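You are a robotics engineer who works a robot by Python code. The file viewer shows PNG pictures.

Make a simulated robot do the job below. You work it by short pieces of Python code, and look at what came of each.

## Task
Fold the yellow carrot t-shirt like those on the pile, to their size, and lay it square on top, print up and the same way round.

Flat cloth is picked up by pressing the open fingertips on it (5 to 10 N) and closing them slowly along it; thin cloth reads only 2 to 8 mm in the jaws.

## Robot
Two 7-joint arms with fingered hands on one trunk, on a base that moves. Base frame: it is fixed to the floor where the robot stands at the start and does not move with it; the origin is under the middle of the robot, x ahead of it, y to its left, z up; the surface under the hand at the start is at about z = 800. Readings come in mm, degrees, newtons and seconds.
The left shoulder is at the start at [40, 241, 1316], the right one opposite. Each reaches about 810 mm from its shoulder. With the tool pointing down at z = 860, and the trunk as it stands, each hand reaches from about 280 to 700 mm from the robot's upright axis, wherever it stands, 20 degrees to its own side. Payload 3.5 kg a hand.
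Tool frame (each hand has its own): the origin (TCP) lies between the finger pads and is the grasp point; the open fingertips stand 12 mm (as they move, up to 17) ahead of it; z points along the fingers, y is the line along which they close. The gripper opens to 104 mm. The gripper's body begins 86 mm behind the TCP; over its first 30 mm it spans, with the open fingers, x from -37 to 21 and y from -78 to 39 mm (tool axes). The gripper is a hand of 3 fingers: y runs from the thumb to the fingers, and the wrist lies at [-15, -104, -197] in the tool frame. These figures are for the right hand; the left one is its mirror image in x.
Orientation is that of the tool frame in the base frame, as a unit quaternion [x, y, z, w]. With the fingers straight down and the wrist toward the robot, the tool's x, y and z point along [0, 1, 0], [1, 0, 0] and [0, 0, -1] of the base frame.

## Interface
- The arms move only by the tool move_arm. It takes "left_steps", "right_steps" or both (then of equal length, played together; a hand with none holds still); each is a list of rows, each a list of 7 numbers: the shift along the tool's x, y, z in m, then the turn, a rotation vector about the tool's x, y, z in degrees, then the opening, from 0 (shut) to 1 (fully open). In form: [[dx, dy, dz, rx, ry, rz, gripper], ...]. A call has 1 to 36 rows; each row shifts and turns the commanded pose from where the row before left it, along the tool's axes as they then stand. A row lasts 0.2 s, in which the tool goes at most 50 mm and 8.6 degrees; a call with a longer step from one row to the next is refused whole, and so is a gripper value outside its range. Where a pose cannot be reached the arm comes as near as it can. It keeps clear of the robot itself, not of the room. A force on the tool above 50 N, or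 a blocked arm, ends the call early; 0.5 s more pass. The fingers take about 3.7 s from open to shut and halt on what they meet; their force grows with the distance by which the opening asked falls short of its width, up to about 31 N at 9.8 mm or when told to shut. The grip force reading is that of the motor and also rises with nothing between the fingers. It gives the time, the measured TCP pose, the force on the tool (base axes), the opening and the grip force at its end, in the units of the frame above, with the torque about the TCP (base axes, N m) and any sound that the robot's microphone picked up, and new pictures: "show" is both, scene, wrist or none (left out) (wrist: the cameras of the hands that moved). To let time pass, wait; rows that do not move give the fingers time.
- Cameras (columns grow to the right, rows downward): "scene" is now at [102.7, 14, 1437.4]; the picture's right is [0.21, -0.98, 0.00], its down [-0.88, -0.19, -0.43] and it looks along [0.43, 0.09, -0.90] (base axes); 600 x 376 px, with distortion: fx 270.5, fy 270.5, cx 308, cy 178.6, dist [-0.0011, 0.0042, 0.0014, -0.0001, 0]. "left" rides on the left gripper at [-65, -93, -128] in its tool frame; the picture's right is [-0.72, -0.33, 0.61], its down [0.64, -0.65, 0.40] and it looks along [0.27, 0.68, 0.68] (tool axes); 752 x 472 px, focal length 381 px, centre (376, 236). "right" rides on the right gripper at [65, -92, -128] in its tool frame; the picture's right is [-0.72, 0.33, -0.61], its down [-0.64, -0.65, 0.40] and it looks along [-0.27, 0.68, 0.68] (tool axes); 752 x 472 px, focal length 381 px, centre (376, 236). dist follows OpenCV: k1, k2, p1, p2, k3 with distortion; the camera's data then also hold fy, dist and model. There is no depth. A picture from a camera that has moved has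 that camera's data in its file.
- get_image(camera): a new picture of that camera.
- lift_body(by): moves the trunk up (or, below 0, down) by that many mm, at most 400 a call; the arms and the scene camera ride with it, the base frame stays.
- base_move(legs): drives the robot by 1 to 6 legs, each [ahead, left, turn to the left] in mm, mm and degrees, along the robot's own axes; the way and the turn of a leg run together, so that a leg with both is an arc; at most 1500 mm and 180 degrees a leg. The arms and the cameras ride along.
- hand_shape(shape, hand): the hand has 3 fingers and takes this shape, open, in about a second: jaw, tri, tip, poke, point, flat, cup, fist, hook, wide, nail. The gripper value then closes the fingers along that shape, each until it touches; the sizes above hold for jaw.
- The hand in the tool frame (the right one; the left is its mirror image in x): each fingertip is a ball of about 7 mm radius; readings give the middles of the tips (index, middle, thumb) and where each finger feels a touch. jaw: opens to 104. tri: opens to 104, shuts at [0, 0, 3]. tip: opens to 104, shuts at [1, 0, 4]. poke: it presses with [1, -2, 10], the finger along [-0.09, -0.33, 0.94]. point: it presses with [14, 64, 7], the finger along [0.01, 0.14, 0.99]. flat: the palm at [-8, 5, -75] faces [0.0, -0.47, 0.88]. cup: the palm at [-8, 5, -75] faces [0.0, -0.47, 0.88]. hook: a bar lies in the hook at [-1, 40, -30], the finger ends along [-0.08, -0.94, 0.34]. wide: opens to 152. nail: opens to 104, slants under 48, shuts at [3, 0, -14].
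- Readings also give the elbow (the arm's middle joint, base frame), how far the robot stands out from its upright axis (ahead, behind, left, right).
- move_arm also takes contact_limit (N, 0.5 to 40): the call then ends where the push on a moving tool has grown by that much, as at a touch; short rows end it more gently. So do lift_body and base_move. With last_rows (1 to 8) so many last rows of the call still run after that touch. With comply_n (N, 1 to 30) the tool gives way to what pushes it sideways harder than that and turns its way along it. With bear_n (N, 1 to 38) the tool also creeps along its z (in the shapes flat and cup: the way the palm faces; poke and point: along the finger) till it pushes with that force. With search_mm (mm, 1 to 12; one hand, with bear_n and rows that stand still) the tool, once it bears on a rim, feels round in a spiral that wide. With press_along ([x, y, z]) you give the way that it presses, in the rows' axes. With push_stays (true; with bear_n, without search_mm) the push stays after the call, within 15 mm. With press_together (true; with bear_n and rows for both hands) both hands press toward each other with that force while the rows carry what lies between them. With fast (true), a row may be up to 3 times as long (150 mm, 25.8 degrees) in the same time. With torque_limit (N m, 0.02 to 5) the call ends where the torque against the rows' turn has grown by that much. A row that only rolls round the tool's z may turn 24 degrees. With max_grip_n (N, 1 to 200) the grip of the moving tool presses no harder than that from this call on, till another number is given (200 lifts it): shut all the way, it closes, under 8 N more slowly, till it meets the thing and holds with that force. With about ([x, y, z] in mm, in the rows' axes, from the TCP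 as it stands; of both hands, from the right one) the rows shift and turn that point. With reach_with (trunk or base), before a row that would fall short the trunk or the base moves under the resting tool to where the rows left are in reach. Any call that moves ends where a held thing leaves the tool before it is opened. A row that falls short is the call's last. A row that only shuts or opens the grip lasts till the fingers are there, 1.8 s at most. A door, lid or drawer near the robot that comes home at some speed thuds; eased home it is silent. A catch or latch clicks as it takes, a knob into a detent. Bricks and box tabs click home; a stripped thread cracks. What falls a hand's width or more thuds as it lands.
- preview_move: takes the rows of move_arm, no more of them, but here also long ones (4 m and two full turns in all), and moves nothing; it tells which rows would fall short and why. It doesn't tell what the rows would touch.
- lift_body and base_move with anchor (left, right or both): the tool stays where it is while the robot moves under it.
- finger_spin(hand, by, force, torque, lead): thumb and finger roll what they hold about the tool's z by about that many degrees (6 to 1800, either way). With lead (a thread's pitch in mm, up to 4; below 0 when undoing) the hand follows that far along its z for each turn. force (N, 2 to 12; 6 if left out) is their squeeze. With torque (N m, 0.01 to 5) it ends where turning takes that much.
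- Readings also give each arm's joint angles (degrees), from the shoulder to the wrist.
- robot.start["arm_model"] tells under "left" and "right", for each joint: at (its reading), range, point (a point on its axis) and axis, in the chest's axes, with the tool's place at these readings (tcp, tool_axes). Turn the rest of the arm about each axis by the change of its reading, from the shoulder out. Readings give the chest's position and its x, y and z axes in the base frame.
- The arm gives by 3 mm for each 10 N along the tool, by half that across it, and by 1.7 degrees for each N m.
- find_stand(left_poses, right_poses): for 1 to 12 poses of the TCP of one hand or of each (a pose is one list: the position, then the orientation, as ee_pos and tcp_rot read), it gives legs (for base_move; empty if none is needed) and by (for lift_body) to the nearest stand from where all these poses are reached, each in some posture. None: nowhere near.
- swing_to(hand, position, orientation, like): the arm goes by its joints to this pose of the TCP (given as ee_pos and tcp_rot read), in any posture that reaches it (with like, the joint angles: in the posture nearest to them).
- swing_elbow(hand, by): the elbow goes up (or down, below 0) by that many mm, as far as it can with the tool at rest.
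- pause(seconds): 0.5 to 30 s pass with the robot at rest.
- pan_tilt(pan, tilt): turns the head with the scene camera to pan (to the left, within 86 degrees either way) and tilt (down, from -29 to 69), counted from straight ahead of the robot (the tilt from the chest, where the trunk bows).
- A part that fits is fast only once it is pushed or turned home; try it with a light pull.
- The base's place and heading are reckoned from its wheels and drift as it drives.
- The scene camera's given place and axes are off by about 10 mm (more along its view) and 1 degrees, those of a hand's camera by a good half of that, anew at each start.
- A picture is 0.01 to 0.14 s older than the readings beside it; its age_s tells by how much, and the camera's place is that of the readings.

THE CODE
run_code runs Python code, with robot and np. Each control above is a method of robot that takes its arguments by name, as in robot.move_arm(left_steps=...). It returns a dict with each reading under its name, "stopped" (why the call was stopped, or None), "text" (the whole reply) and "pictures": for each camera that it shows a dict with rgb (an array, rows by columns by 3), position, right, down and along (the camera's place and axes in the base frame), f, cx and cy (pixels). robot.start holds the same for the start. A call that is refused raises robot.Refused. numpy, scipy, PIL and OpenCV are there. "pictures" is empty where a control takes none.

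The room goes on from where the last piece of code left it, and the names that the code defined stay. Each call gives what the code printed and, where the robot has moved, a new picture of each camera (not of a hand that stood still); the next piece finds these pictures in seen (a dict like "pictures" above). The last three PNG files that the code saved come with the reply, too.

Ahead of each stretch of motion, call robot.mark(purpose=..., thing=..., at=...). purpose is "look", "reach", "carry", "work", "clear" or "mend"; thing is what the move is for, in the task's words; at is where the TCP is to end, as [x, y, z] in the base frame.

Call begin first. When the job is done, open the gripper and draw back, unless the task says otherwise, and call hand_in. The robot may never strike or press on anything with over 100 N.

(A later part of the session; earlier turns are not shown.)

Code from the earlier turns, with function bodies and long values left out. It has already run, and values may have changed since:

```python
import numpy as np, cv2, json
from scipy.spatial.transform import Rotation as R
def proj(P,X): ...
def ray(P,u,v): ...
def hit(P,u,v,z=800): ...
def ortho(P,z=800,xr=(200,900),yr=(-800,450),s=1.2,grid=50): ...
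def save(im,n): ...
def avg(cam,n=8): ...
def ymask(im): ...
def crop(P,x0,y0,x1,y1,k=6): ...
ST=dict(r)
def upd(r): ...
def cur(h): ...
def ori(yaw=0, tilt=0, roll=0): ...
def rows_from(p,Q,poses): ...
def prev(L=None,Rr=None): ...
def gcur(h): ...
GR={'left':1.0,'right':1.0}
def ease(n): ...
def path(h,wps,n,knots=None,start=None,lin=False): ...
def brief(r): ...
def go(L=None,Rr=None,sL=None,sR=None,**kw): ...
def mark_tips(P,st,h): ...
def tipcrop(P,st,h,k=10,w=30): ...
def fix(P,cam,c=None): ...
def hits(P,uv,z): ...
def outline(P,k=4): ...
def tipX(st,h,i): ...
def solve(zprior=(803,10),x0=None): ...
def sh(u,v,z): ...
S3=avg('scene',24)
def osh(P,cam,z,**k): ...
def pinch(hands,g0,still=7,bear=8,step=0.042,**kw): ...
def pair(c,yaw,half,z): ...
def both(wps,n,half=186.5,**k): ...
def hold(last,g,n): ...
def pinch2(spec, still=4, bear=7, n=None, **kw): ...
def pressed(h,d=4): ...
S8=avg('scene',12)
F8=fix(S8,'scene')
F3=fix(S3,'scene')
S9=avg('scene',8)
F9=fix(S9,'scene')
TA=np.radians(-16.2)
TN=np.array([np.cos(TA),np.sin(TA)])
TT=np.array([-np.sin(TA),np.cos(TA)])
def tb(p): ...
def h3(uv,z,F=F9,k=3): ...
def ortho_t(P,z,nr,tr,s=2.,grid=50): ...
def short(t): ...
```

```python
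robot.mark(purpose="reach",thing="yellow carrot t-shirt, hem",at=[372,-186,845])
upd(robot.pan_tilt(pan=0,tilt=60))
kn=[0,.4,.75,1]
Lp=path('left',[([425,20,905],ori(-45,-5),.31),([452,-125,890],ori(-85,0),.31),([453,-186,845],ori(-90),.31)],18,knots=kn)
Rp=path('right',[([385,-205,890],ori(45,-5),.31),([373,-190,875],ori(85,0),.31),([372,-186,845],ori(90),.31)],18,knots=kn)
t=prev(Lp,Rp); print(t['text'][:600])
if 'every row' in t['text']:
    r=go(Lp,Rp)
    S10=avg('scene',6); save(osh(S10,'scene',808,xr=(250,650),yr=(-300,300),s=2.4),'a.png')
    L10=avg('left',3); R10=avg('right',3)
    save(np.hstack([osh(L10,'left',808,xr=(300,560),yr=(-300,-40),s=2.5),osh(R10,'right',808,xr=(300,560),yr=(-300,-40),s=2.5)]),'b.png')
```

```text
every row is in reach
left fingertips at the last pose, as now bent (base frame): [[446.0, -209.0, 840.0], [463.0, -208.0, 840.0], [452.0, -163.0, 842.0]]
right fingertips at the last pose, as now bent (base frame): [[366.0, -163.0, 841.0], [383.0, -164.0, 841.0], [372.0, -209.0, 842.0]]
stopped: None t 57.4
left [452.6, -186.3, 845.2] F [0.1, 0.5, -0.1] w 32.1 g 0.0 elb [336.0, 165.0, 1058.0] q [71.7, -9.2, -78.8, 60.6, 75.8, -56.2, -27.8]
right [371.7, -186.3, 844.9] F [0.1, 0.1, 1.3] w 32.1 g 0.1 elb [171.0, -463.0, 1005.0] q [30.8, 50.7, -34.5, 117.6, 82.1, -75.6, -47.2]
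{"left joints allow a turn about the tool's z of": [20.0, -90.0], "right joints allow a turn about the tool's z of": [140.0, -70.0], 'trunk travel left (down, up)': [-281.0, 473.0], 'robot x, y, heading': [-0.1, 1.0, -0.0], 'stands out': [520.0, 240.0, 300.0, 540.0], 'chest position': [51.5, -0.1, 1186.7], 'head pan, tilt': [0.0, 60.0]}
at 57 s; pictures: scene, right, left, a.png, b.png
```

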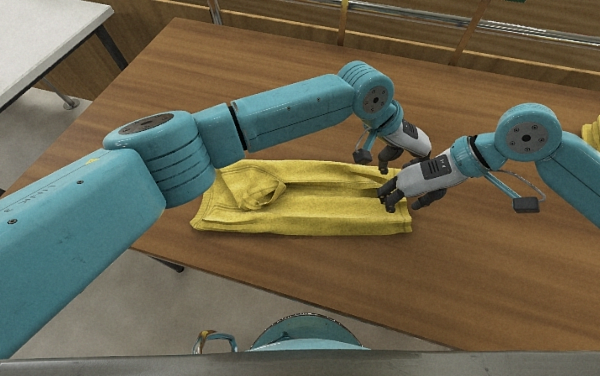

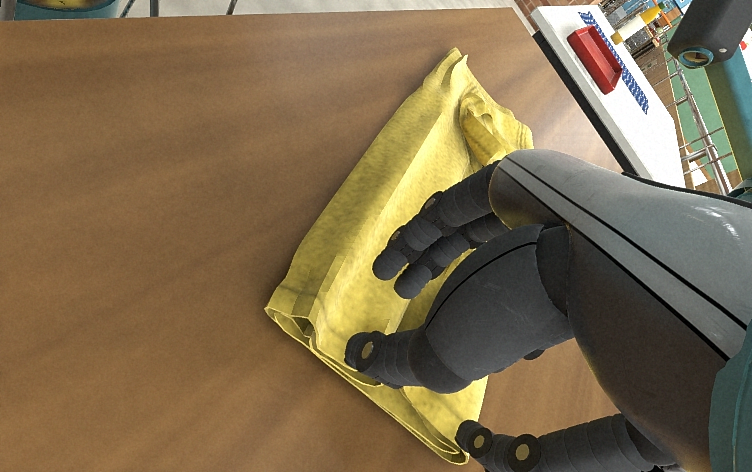

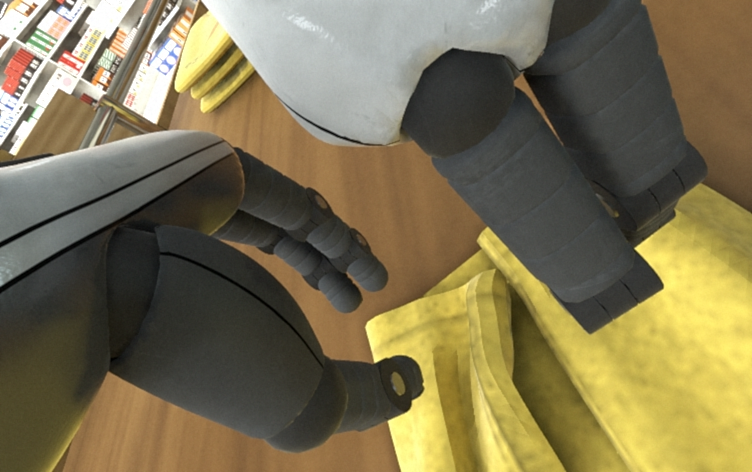

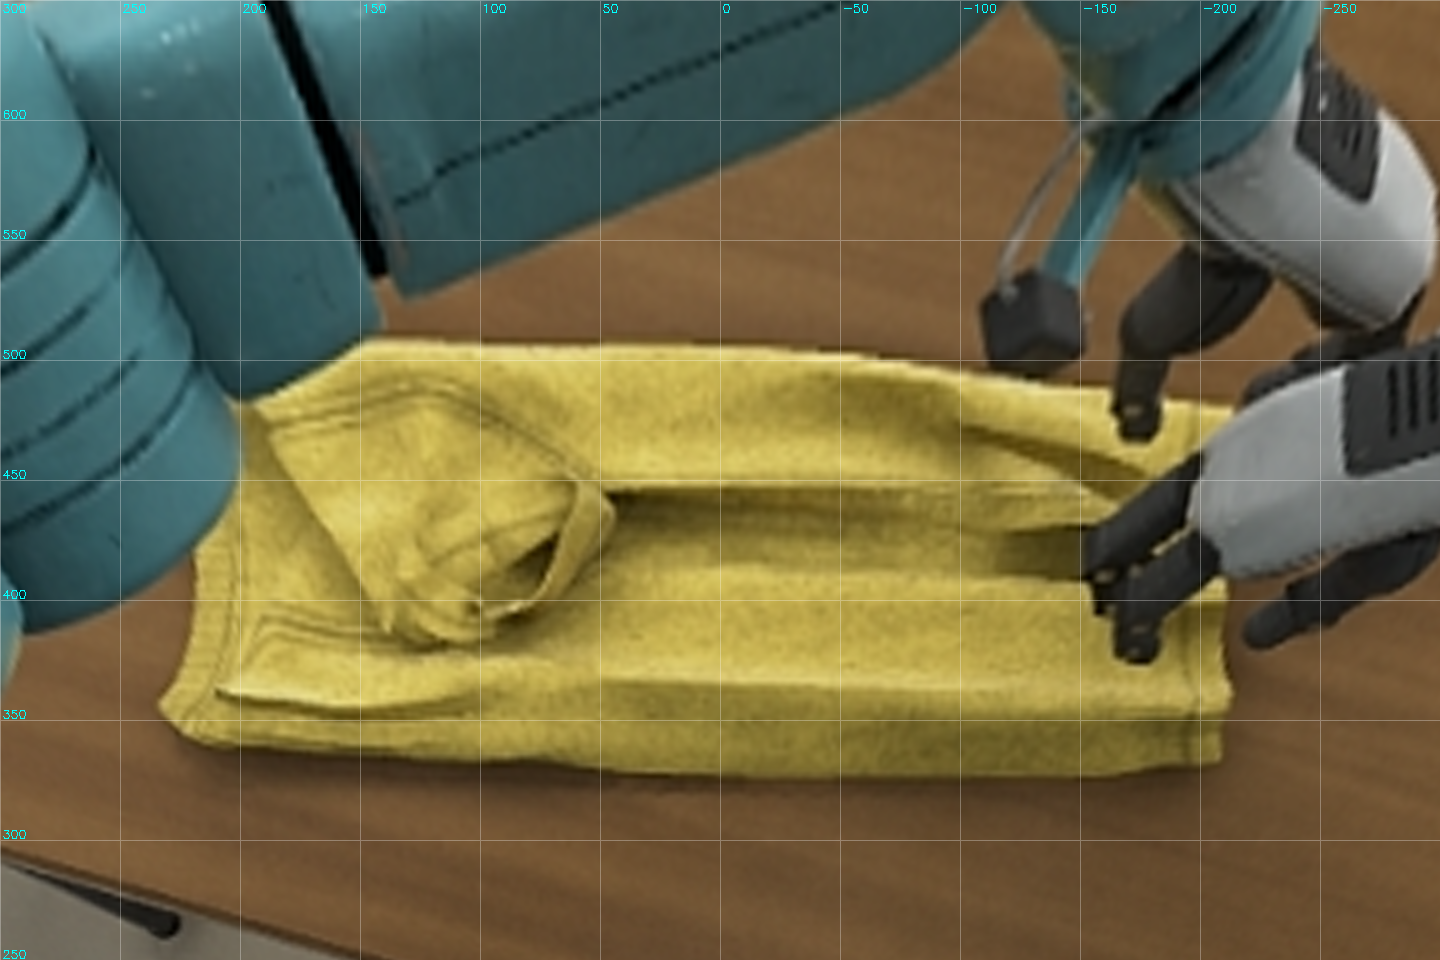

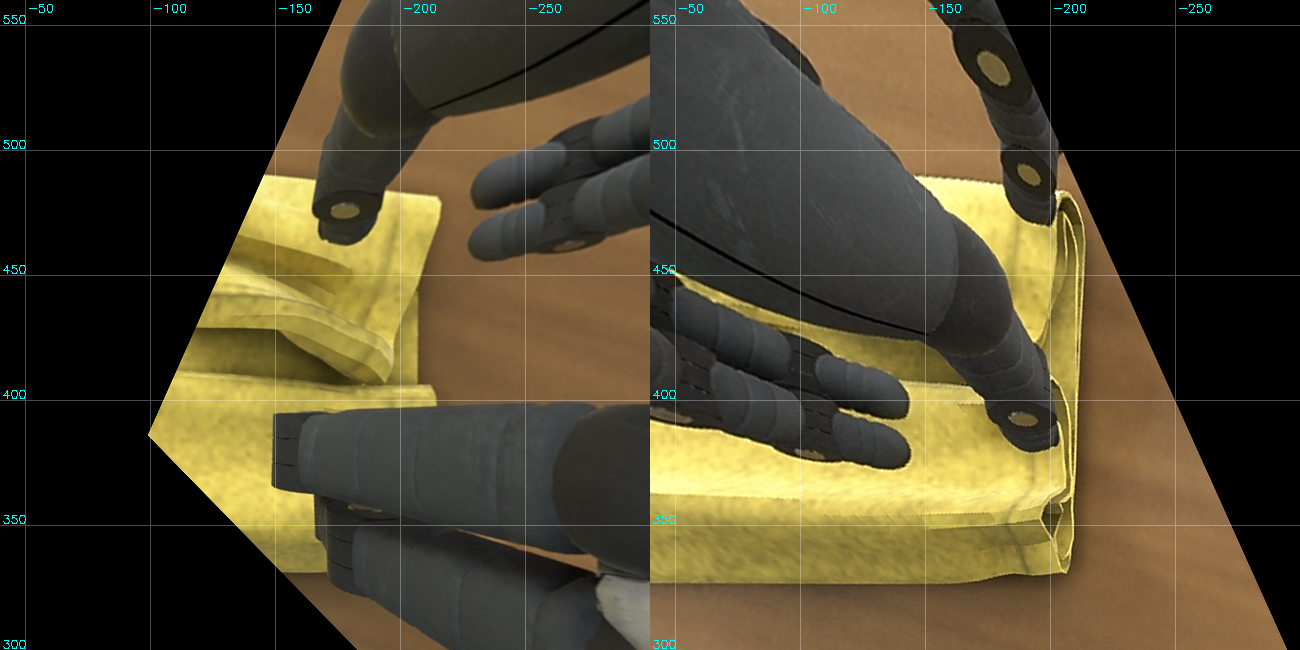

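```python
robot.mark(purpose="reach",thing="yellow carrot t-shirt, hem",at=[372,-180,813])
r=go(path('left',[([454,-179,823],ori(-90),.35)],3),path('right',[([370,-180,823],ori(90),.35)],3))
r=pinch2({'left':(.35,-19),'right':(.35,14)},still=5,bear=8)
print(r['left_fingertips'],r['right_fingertips'])
S11=avg('scene',4); save(osh(S11,'scene',808,xr=(250,650),yr=(-300,300),s=2.4),'a.png')
```

```text
stopped: None t 58.5
left [453.9, -178.9, 822.8] F [0.2, -0.1, 0.4] w 35.5 g 0.1 elb [338.0, 169.0, 1059.0] q [72.4, -8.3, -84.1, 58.6, 81.1, -51.5, -30.1]
right [370.1, -179.5, 822.8] F [-0.4, 0.2, 0.3] w 36.3 g 0.1 elb [166.0, -458.0, 996.0] q [28.6, 49.3, -35.8, 116.0, 79.5, -72.9, -49.2]
{"left joints allow a turn about the tool's z of": [20.0, -80.0], "right joints allow a turn about the tool's z of": [140.0, -80.0], 'trunk travel left (down, up)': [-281.0, 473.0], 'robot x, y, heading': [-0.1, 1.0, -0.0], 'stands out': [520.0, 240.0, 300.0, 540.0], 'chest position': [51.4, 0.0, 1186.9], 'head pan, tilt': [0.0, 60.0]}
stopped: None t 62.3
left [452.9, -162.5, 814.0] F [-0.3, -2.1, 7.2] w 7.0 g 31.2 elb [338.1, 187.0, 1050.0] q [71.0, -4.8, -83.9, 62.1, 80.5, -51.0, -30.4]
right [370.7, -165.3, 814.1] F [0.5, -2.3, 8.4] w 8.2 g 31.0 elb [170.0, -449.0, 987.0] q [29.0, 46.8, -37.6, 115.1, 77.0, -72.4, -48.2]
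{'left_mean force': [-1.03, -2.09, 8.44], 'right_mean force': [0.86, -2.2, 9.05], "left joints allow a turn about the tool's z of": [30.0, -90.0], "right joints allow a turn about the tool's z of": [150.0, -80.0], 'trunk travel left (down, up)': [-281.0, 473.0], 'robot x, y, heading': [-0.1, 1.0, -0.0], 'stands out': [520.0, 240.0, 300.0, 530.0], 'chest position': [50.7, -0.0, 1186.9], 'head pan, tilt': [0.0, 60.0]}
[[-6.2, 9.9, 3.6], [11.4, 8.5, 3.6], [-0.6, -5.7, 1.2]] [[6.4, 10.0, 3.0], [-12.3, 9.4, 3.3], [1.6, -4.9, 0.4]]
at 62 s; pictures: scene, right, left, a.png
```

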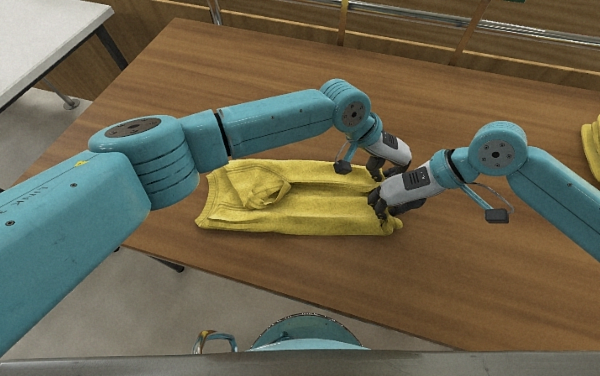

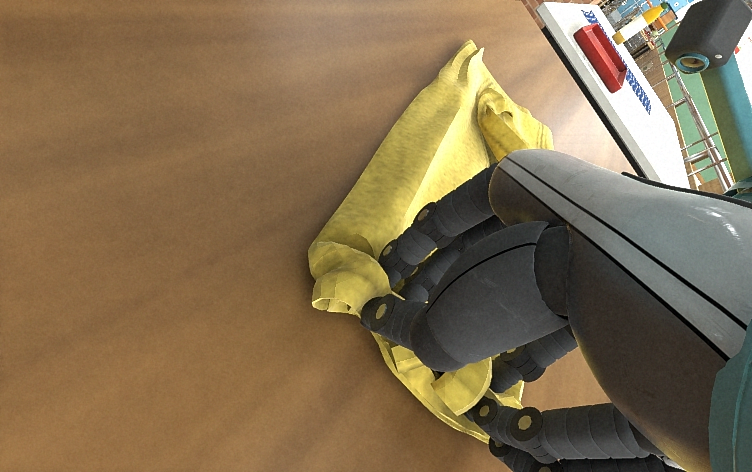

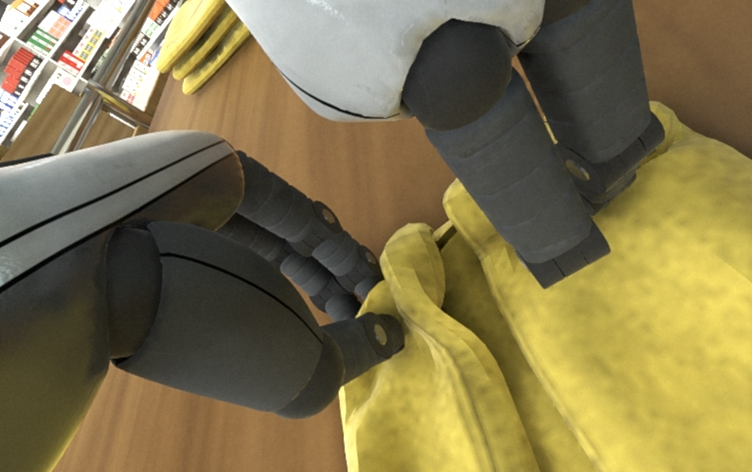

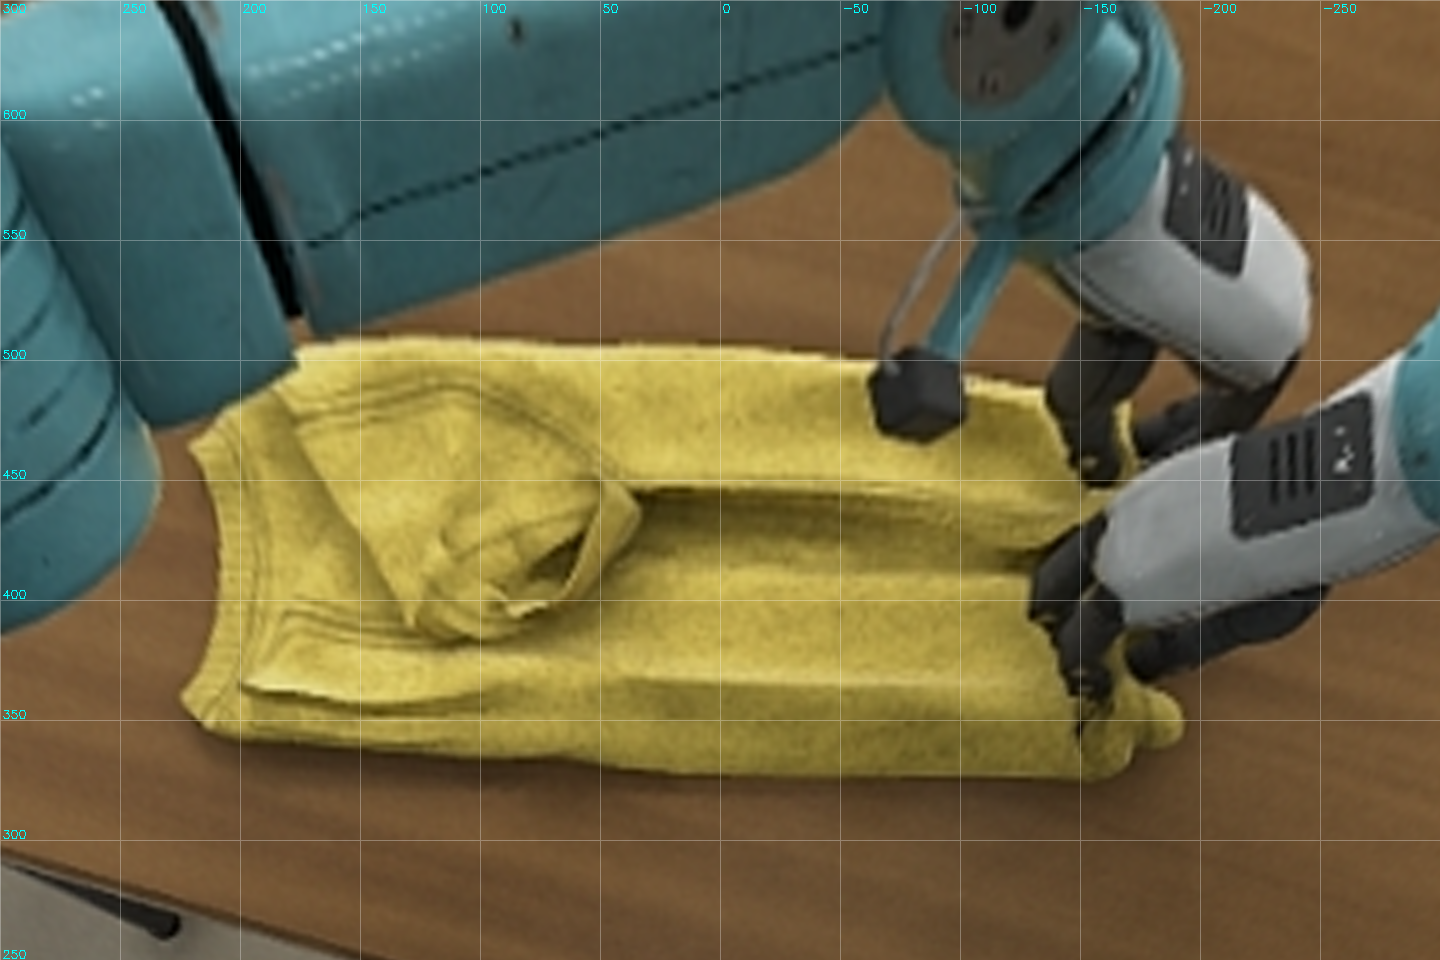

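```python
sL,sR=pressed('left'),pressed('right')
arc=[(-143,880,0),(-82,945,.15),(0,968,.4),(80,944,.65),(135,892,.9),(160,856,1)]
Lp=path('left',[([453+14*f,y+1,z],ori(-90,28*f),0) for y,z,f in arc],24,start=sL)
Rp=path('right',[([371+12*f,y-1,z],ori(90,-20*f),0) for y,z,f in arc],24,start=sR)
t=prev(Lp,Rp); print(t['text'][:500])
if 'every row' in t['text']:
    robot.mark(purpose="work",thing="yellow carrot t-shirt, hem",at=[383,159,856])
    r=go(Lp,Rp,sL,sR)
    S11=avg('scene',4); save(osh(S11,'scene',812,xr=(250,650),yr=(-300,300),s=2.4),'a.png')
```

```text
every row is in reach
left fingertips at the last pose, as now bent (base frame): [[462.0, 152.0, 855.0], [479.0, 153.0, 855.0], [467.0, 167.0, 850.0]]
right fingertips at the last pose, as now bent (base frame): [[376.0, 167.0, 845.0], [394.0, 167.0, 845.0], [381.0, 154.0, 853.0]]
stopped: None t 67.5
left [468.3, 163.0, 857.2] F [-1.9, 0.4, -0.1] w 3.4 g 30.6 elb [229.0, 451.0, 1034.0] q [50.6, 48.7, -55.6, 83.9, 126.1, -62.0, -84.8]
right [382.6, 159.4, 854.9] F [0.8, -1.1, -0.2] w 1.7 g 30.7 elb [342.0, -145.0, 1087.0] q [78.5, -12.9, -88.1, 71.2, 72.0, -72.9, -6.7]
{"left joints allow a turn about the tool's z of": [120.0, -40.0], "right joints allow a turn about the tool's z of": [70.0, -30.0], 'trunk travel left (down, up)': [-281.0, 473.0], 'robot x, y, heading': [-0.1, 1.0, -0.0], 'stands out': [520.0, 240.0, 530.0, 300.0], 'chest position': [51.6, 0.1, 1186.5], 'head pan, tilt': [0.0, 60.0]}
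at 68 s; pictures: scene, right, left, a.png
```

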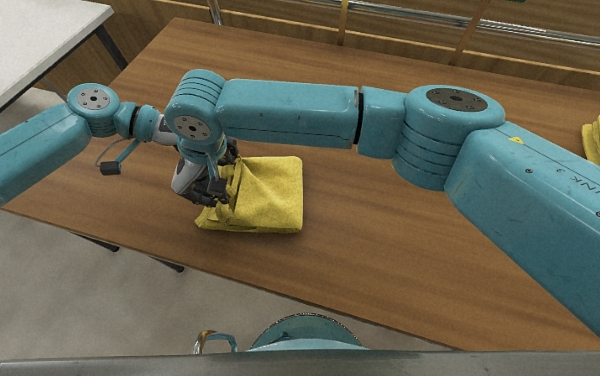

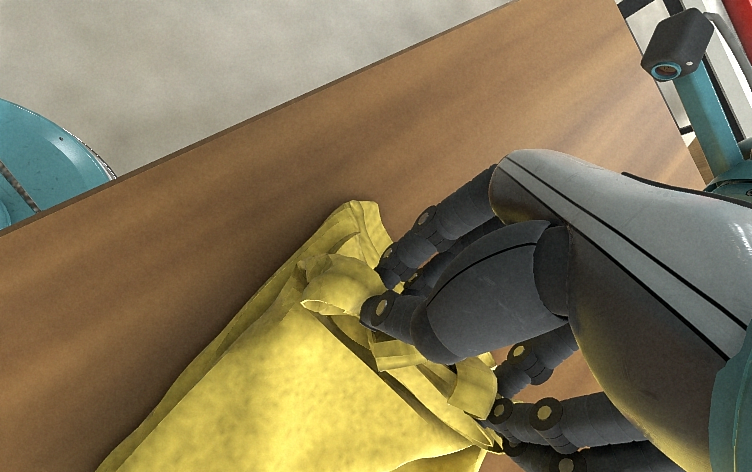

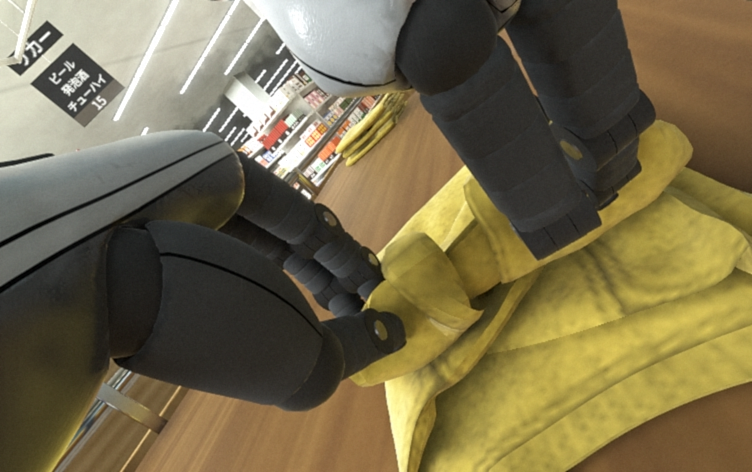

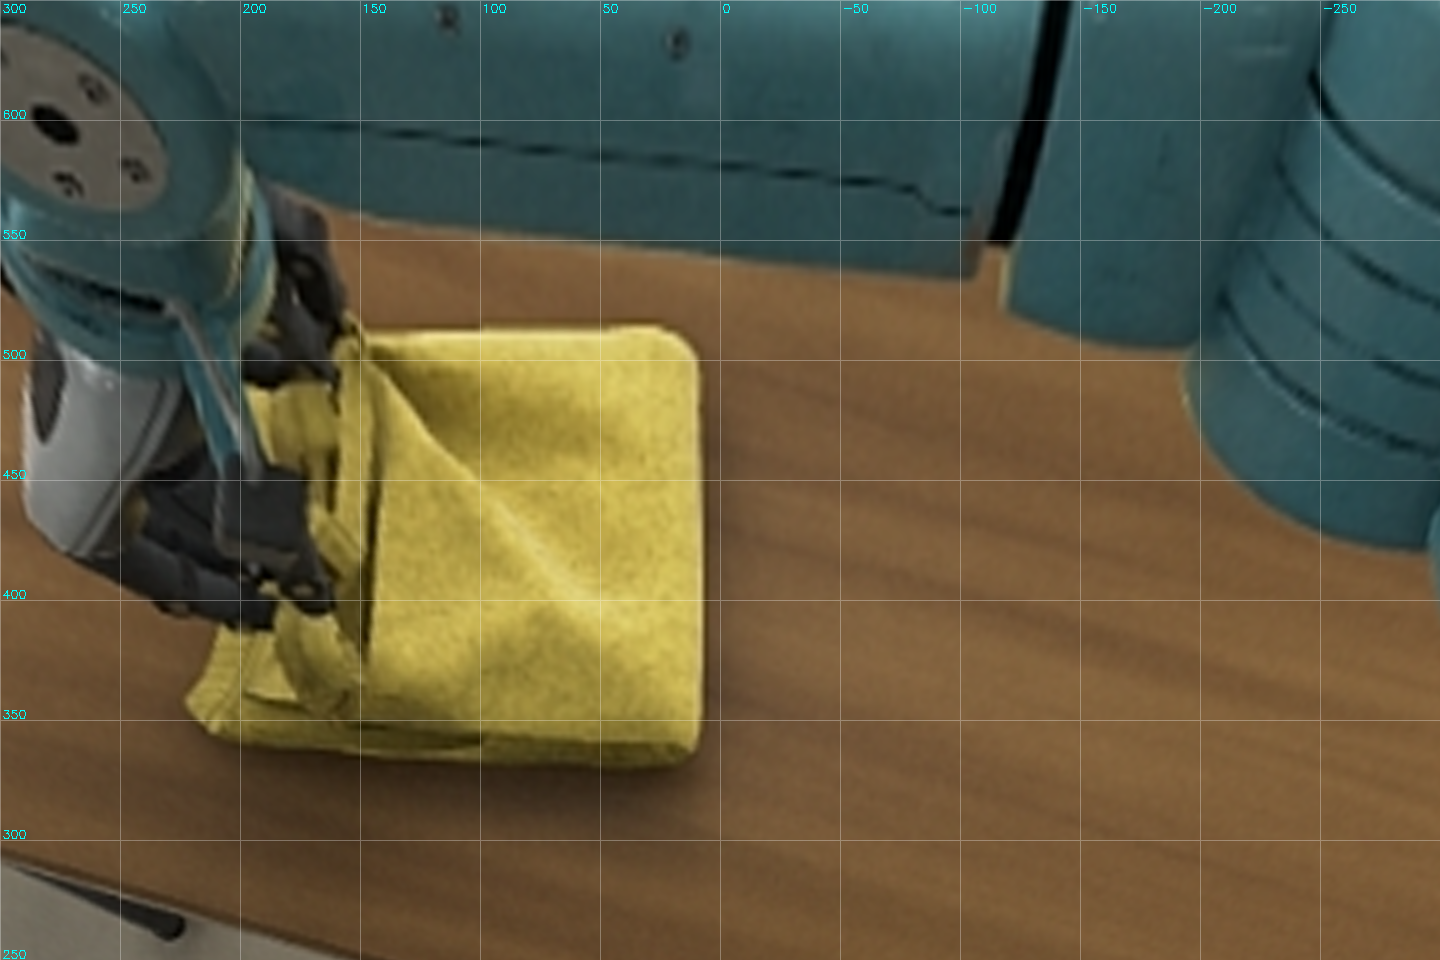

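```python
Lp=path('left',[([464,151,837],ori(-90,28),0)],4); Rp=path('right',[([383,148,838],ori(90,-20),0)],4)
Lp+=hold(Lp[-1],.2,1); Rp+=hold(Rp[-1],.2,1)
GRs=dict(GR)
r=go(Lp,Rp)
kn=[0,.35,.72,1]
Lp=path('left',[([464,166,836],ori(-90,3),.28),([464,222,832],ori(-90,-8),.28),([466,240,885],ori(-90,-8),.28)],15,knots=kn)
Rp=path('right',[([383,163,836],ori(88,0),.28),([383,219,831],ori(86,8),.28),([383,228,885],ori(84,10),.28)],15,knots=kn)
t=prev(Lp,Rp); print(t['text'][:500])
if 'every row' in t['text']:
    robot.mark(purpose="clear",thing="yellow carrot t-shirt, hem",at=[383,228,885])
    r=go(Lp,Rp)
    S11=avg('scene',4); save(osh(S11,'scene',815,xr=(250,650),yr=(-300,300),s=2.4),'a.png')
```

```text
stopped: None t 69.9
left [464.1, 150.2, 837.2] F [-0.4, 1.3, -0.3] w 22.2 g 0.1 elb [227.0, 444.0, 1022.0] q [48.0, 46.7, -55.5, 82.8, 125.7, -60.1, -86.9]
right [382.7, 147.5, 838.2] F [-0.6, 0.0, 0.7] w 22.6 g 7.1 elb [342.0, -156.0, 1078.0] q [76.8, -10.7, -89.3, 73.2, 70.3, -71.7, -6.0]
{"left joints allow a turn about the tool's z of": [120.0, -40.0], "right joints allow a turn about the tool's z of": [80.0, -30.0], 'trunk travel left (down, up)': [-281.0, 473.0], 'robot x, y, heading': [-0.1, 1.0, -0.0], 'stands out': [520.0, 240.0, 520.0, 300.0], 'chest position': [51.6, -0.0, 1186.5], 'head pan, tilt': [0.0, 60.0]}
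every row is in reach
left fingertips at the last pose, as now bent (base frame): [[460.0, 223.0, 879.0], [477.0, 224.0, 880.0], [466.0, 260.0, 885.0]]
right fingertips at the last pose, as now bent (base frame): [[379.0, 245.0, 885.0], [396.0, 244.0, 885.0], [380.0, 216.0, 881.0]]
stopped: None t 73.7
left [466.1, 240.5, 884.8] F [0.1, -0.8, 0.0] w 28.9 g 0.1 elb [249.0, 472.0, 1103.0] q [70.7, 54.9, -69.1, 97.3, 97.5, -72.1, -54.3]
right [383.1, 228.2, 885.2] F [0.1, 0.1, -0.3] w 28.1 g 0.0 elb [345.0, -187.0, 1068.0] q [74.9, -4.8, -88.0, 83.5, 62.3, -44.4, 5.3]
{"left joints allow a turn about the tool's z of": [140.0, -90.0], "right joints allow a turn about the tool's z of": [80.0, -50.0], 'trunk travel left (down, up)': [-281.0, 473.0], 'robot x, y, heading': [-0.1, 1.0, -0.0], 'stands out': [530.0, 240.0, 540.0, 300.0], 'chest position': [51.3, 0.0, 1187.5], 'head pan, tilt': [0.0, 60.0]}
at 74 s; pictures: scene, right, left, a.png
```

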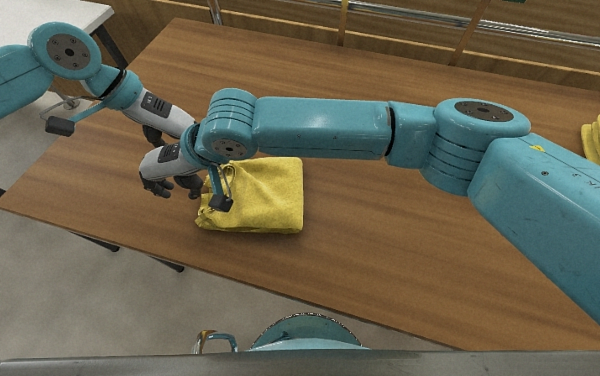

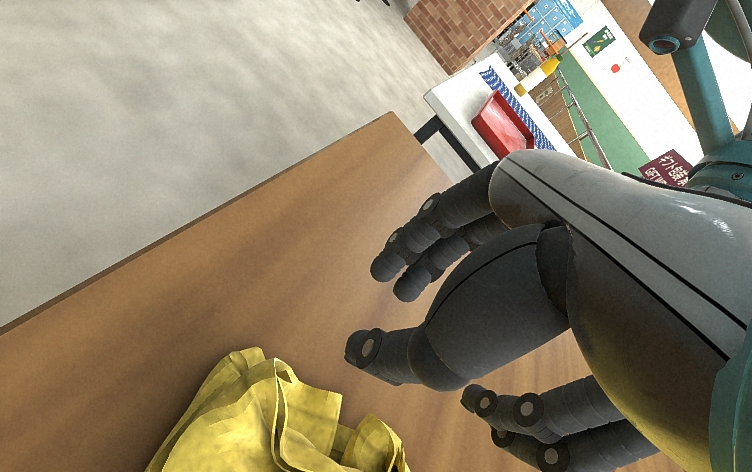

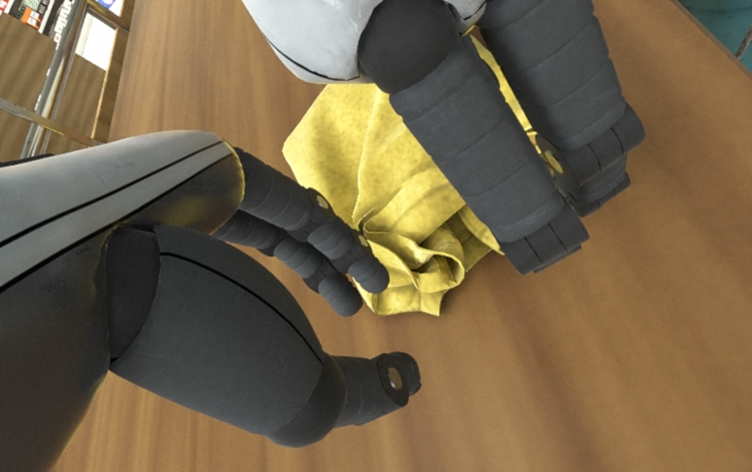

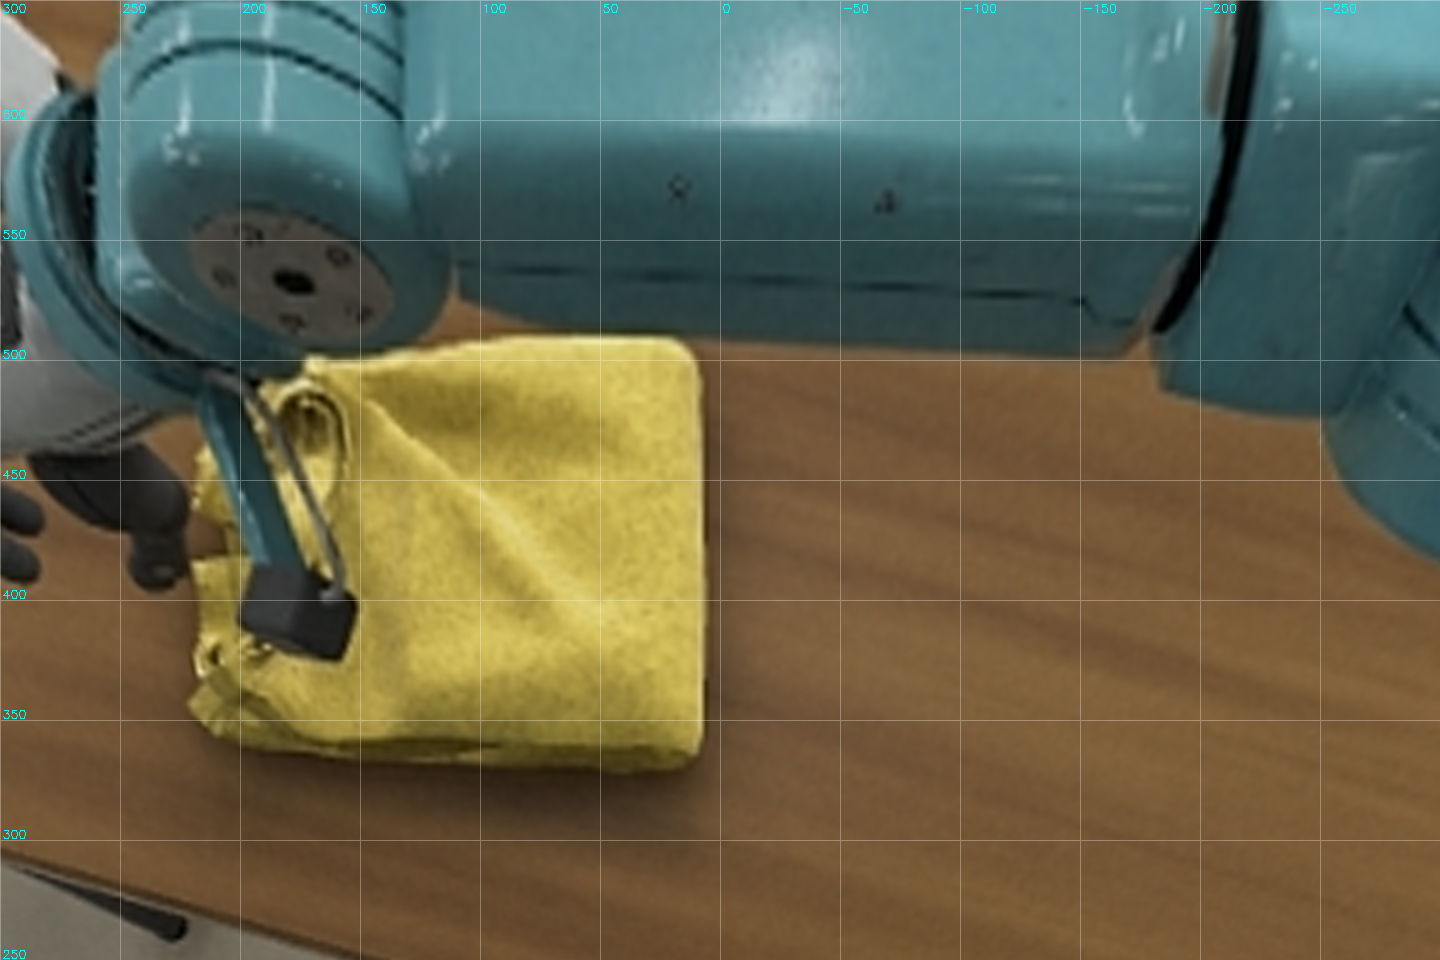

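```python
AM=robot.start['arm_model']
def fk(h,q):
    m=AM[h]; Rm=np.eye(3); tv=np.zeros(3); pts=[]
    for i in range(7):
        p=np.array(m['point'][i]); a=np.array(m['axis'][i]); pts.append(Rm@p+tv)
        Ri=R.from_rotvec(a/np.linalg.norm(a)*np.radians(q[i]-m['at'][i])).as_matrix()
        tv=tv+Rm@(p-Ri@p); Rm=Rm@Ri
    return Rm@np.array(m['tcp'])+tv, Rm@np.array(m['tool_axes']).T, np.array(pts)
CP=np.array(ST['chest position']); CA=np.array(ST['chest axes']).T
print(CA@fk('left',ST['left_joint angles'])[0]+CP, ST['left_ee_pos'])
def orl(yaw,tilt,lean=0,head=0):
    return R.from_euler('z',head,degrees=True)*R.from_euler('y',-lean,degrees=True)*ori(yaw,tilt)
def wrist(h,p,Q): return np.array(p)+Q.apply([15 if h=='left' else -15,-104,-197])
def sho(h): return CP+CA@np.array([20,240.5 if h=='left' else -240.5,0])
def t2r(p,n0,t0,psi):
    c,s=np.cos(np.radians(psi)),np.sin(np.radians(psi)); d=np.array([p[0]-n0,p[1]-t0])
    return np.array([c*d[0]+s*d[1],-s*d[0]+c*d[1],p[2]])
def layposes(n0,t0,psi,yl,yr,lean,tl0=25,tl1=45,tr0=5,tr1=-25,nl=742,nr=632):
    L=[];Rr=[]
    for f,t,z in ((0,-715,1085),(.5,-610,975),(1,-497,880),(1,-455,885)):
        L.append((t2r([nl,t,z],n0,t0,psi),orl(yl,tl0+(tl1-tl0)*f,lean,-psi),0)); Rr.append((t2r([nr,t,z],n0,t0,psi),orl(yr,tr0+(tr1-tr0)*f,lean,-psi),0))
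    return L,Rr
for n0 in (10,25):
 for yl,yr,lean in ((-90,90,20),(-75,75,15),(-70,70,20),(-70,70,10),(-60,60,0),(-60,60,15),(-65,80,20)):
    best=None
    for psi in range(-30,1,2):
        for t0 in range(-650,-350,10):
            L,Rr=layposes(n0,t0,psi,yl,yr,lean)
            d=[np.linalg.norm(wrist('left',p,Q)-sho('left')) for p,Q,_ in L]+[np.linalg.norm(wrist('right',p,Q)-sho('right')) for p,Q,_ in Rr]
            if best is None or max(d)<best[0]: best=(max(d),psi,t0,np.round(d))
    print(n0,yl,yr,lean,best)
```

```text
[466.04508153 240.75971324 885.05690688] [466.1, 240.5, 884.8]
10 -90 90 20 (np.float64(627.1677391385358), -20, -450, array([623., 596., 623., 620., 608., 579., 613., 627.]))
10 -75 75 15 (np.float64(619.422643970437), -10, -490, array([619., 590., 618., 616., 543., 539., 599., 616.]))
10 -70 70 20 (np.float64(599.5029549297154), -12, -470, array([600., 569., 597., 594., 530., 523., 582., 598.]))
10 -70 70 10 (np.float64(626.1530695083684), -8, -490, array([626., 591., 613., 610., 540., 542., 606., 623.]))
10 -60 60 0 (np.float64(641.4193085965721), -4, -500, array([639., 592., 602., 598., 534., 551., 625., 641.]))
10 -60 60 15 (np.float64(600.352937959893), -4, -520, array([600., 570., 599., 597., 483., 501., 582., 600.]))
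10 -65 80 20 (np.float64(596.4208257444649), -12, -460, array([595., 561., 587., 582., 552., 534., 581., 596.]))
25 -90 90 20 (np.float64(613.4337943647015), -20, -450, array([610., 581., 609., 606., 594., 564., 599., 613.]))
25 -75 75 15 (np.float64(605.9089010820572), -14, -460, array([603., 568., 592., 588., 551., 539., 591., 606.]))
25 -70 70 20 (np.float64(586.4727626220722), -12, -470, array([586., 555., 584., 580., 515., 508., 568., 584.]))
25 -70 70 10 (np.float64(612.6227279281457), -6, -510, array([613., 581., 606., 605., 514., 521., 592., 610.]))
25 -60 60 0 (np.float64(627.99953236176), -4, -500, array([625., 578., 588., 585., 520., 536., 612., 628.]))
25 -60 60 15 (np.float64(587.3213554205668), -6, -500, array([587., 553., 580., 576., 479., 491., 568., 586.]))
25 -65 80 20 (np.float64(582.914516962556), -12, -460, array([582., 548., 574., 568., 538., 519., 568., 583.]))
at 74 s; pictures: none, as the robot has not moved
```

```python
def sho2(h,dz): return sho(h)+np.array([-dz*0.25,0,dz])
res_={}
for dz in (0,-50):
 for yl,yr,lean in ((-75,75,25),(-75,75,32),(-65,75,25),(-65,75,30),(-80,80,35),(-60,70,25)):
    best=None
    for psi in range(-24,1,2):
        for t0 in range(-600,-380,10):
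            L,Rr=layposes(10,t0,psi,yl,yr,lean,tl0=35,tl1=45,tr0=-5,tr1=-20,nl=738,nr=634)
            d=[np.linalg.norm(wrist('left',p,Q)-sho2('left',dz)) for p,Q,_ in L]+[np.linalg.norm(wrist('right',p,Q)-sho2('right',dz)) for p,Q,_ in Rr]
            if best is None or max(d)<best[0]: best=(round(max(d)),psi,t0,np.round(d))
    print(dz,yl,yr,lean,best); res_[(dz,yl,yr,lean)]=best
    if dz==0:
        L,Rr=layposes(10,best[2],best[1],yl,yr,lean,tl0=35,tl1=45,tr0=-5,tr1=-20,nl=738,nr=634)
        Lp=[([470,120,900],orl(yl,-15,lean/2),.3),([470,18,850],orl(yl,-22,lean),.3),([470,18,816],orl(yl,-22,lean),0),([480,40,930],orl(yl,0,lean),0),([520,90,1085],orl(yl,20,lean),0)]+L
        Rp=[([370,60,900],orl(yr,15,lean/2),.3),([366,18,850],orl(yr,22,lean),.3),([366,18,816],orl(yr,22,lean),0),([376,40,930],orl(yr,10,lean),0),([416,90,1085],orl(yr,0,lean),0)]+Rr
        print('    ',short(prev(Lp,Rp)))
```

```text
0 -75 75 25 (588, -18, -440, array([585., 564., 586., 582., 555., 540., 576., 588.]))
     left hand would fall short: row 8 (row 8: the arm is stretched; short by 7.0 mm and 0.0 degrees; another posture of the arm reaches the last pose; with reach_with the robot looks for a place from which the rows are in reach)
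right hand would fall short: row 9 (row 9: joint 2 at its end (1 is at the shoulder); short by 22.0 mm and 0.0 degrees; the last pose is in reach with the trunk moved by -150.0 mm; with reach_with the robot looks for a place from which the rows are in reach)
0 -75 75 32 (576, -22, -410, array([576., 554., 576., 569., 556., 535., 564., 574.]))
     every row is in reach
0 -65 75 25 (579, -14, -450, array([577., 556., 579., 573., 536., 523., 562., 575.]))
     every row is in reach
0 -65 75 30 (570, -18, -430, array([566., 546., 570., 563., 540., 523., 558., 570.]))
     every row is in reach
0 -80 80 35 (577, -24, -410, array([575., 554., 577., 572., 562., 538., 566., 576.]))
     right hand would fall short: row 9 (row 9: joint 2 at its end (1 is at the shoulder); short by 10.0 mm and 0.0 degrees; the last pose is in reach with the trunk moved by -100.0 mm; with reach_with the robot looks for a place from which the rows are in reach)
0 -60 70 25 (573, -14, -450, array([569., 547., 570., 563., 528., 518., 560., 573.]))
     every row is in reach
-50 -75 75 25 (572, -14, -480, array([572., 546., 566., 564., 529., 515., 555., 571.]))
-50 -75 75 32 (559, -18, -460, array([555., 530., 552., 549., 525., 507., 544., 559.]))
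-50 -65 75 25 (562, -10, -490, array([562., 536., 556., 554., 511., 498., 542., 559.]))
-50 -65 75 30 (552, -16, -450, array([551., 522., 540., 535., 525., 504., 538., 552.]))
-50 -80 80 35 (560, -20, -450, array([560., 534., 555., 552., 532., 510., 543., 557.]))
-50 -60 70 25 (556, -12, -470, array([553., 523., 540., 536., 514., 500., 540., 556.]))
at 74 s; pictures: scene
```

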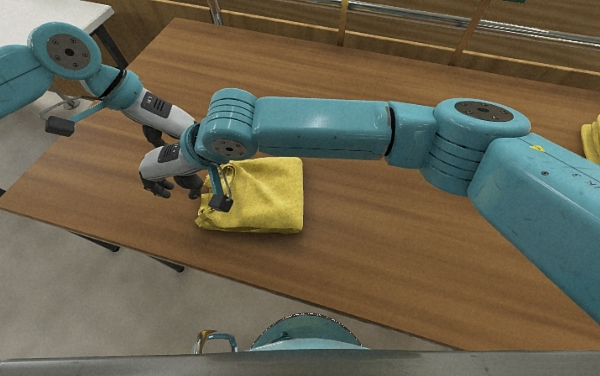

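```python
SPH=[((-3,45,-45),22),((0,-45,-45),16),((-3,-50,-85),25),((-8,10,-95),32),((-8,-25,-115),34),((-12,-65,-150),47),((-15,-104,-197),58),((68,-98,-135),26),((40,-88,-150),15),((-3,22,-5),16),((0,-22,-5),10)]
def sph(h,p,Q):
    c=np.array([s[0] for s in SPH],float); 
    if h=='left': c[:,0]*=-1
    return np.array(p)+Q.apply(c),np.array([s[1] for s in SPH])
def clear(Lp,Rp):
    out=[];low=[]
    for (pl,Ql,_),(pr,Qr,_) in zip(Lp,Rp):
        a,ra=sph('left',pl,Ql);b,rb=sph('right',pr,Qr)
        D=np.linalg.norm(a[:,None]-b[None],axis=2)-ra[:,None]-rb[None]; i,j=np.unravel_index(D.argmin(),D.shape); out.append((round(D.min()),int(i),int(j)))
        low.append(round(min((a[:9,2]-ra[:9]).min(),(b[:9,2]-rb[:9]).min())))
    return min(out),min(low)
def tipsw(h,p,Q,a):
    t=np.array([[6,a,3.5],[-11,a,3.5],[0,-a,2.]])
    if h=='left': t[:,0]*=-1
    return np.array(p)+Q.apply(t)
QL=orl(-74,-24,17); QR=orl(78,24,17)
print(tipsw('left',[471,20,816],QL,24).round(1)); print(tipsw('right',[365,20,816],QR,24).round(1))
print('X fold end for reference',clear([([464,151,837],ori(-90,28),0)],[([383,148,838],ori(90,-20),0)]))
print('grasp',clear([([471,20,816],QL,0)],[([365,20,816],QR,0)]))
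L,Rr=layposes(10,-480,-12,-68,76,23,tl0=35,tl1=45,tr0=-5,tr1=-20,nl=740,nr=634); print('lay',clear(L,Rr))
kn=[0,.6,1]
Lp=path('left',[([468,90,890],orl(-80,-18,10),.36),([466,10,850],QL,.36)],13,knots=kn)
Rp=path('right',[([368,75,890],orl(80,18,10),.36),([360,10,850],QR,.36)],13,knots=kn)
print(clear(Lp,Rp)); t=prev(Lp,Rp); print(short(t))
if 'every row' in t['text'] and clear(Lp,Rp)[0][0]>0:
    robot.mark(purpose="reach",thing="folded t-shirt, at its fold",at=[360,10,850])
    r=go(Lp,Rp)
    S12=avg('scene',6); save(osh(S12,'scene',818,xr=(280,560),yr=(-80,280),s=3.5),'a.png')
    L12=avg('left',3); R12=avg('right',3)
    save(np.hstack([osh(L12,'left',812,xr=(300,560),yr=(-40,260),s=2.5),osh(R12,'right',812,xr=(300,560),yr=(-40,260),s=2.5)]),'b.png')
```

```text
[[474.7  -1.4 803.6]
 [490.3   3.3 808.4]
 [462.7  41.9 821.8]]
[[ 3.621e+02  4.410e+01  8.220e+02]
 [ 3.780e+02  4.060e+01  8.268e+02]
 [ 3.642e+02 -7.000e-01  8.036e+02]]
X fold end for reference ((17, 3, 3), 840)
grasp ((8, 7, 3), 818)
lay ((9, 4, 0), 829)
((8, 7, 3), 852)
every row is in reach
stopped: None t 76.9
left [465.9, 9.4, 850.0] F [1.1, -0.4, 0.4] w 37.0 g 0.0 elb [345.0, 301.0, 1068.0] q [75.0, 17.0, -85.2, 100.1, 49.2, -76.1, 7.8]
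right [359.5, 10.5, 849.8] F [-0.3, 0.8, -0.1] w 35.7 g 0.0 elb [231.0, -434.0, 1013.0] q [50.7, 45.0, -84.2, 125.4, 22.0, -22.7, 9.1]
{"left joints allow a turn about the tool's z of": [100.0, -60.0], "right joints allow a turn about the tool's z of": [70.0, -100.0], 'trunk travel left (down, up)': [-281.0, 473.0], 'robot x, y, heading': [-0.1, 1.0, -0.0], 'stands out': [500.0, 240.0, 360.0, 500.0], 'chest position': [51.6, 0.1, 1186.2], 'head pan, tilt': [0.0, 60.0]}
at 77 s; pictures: scene, right, left, a.png, b.png
```

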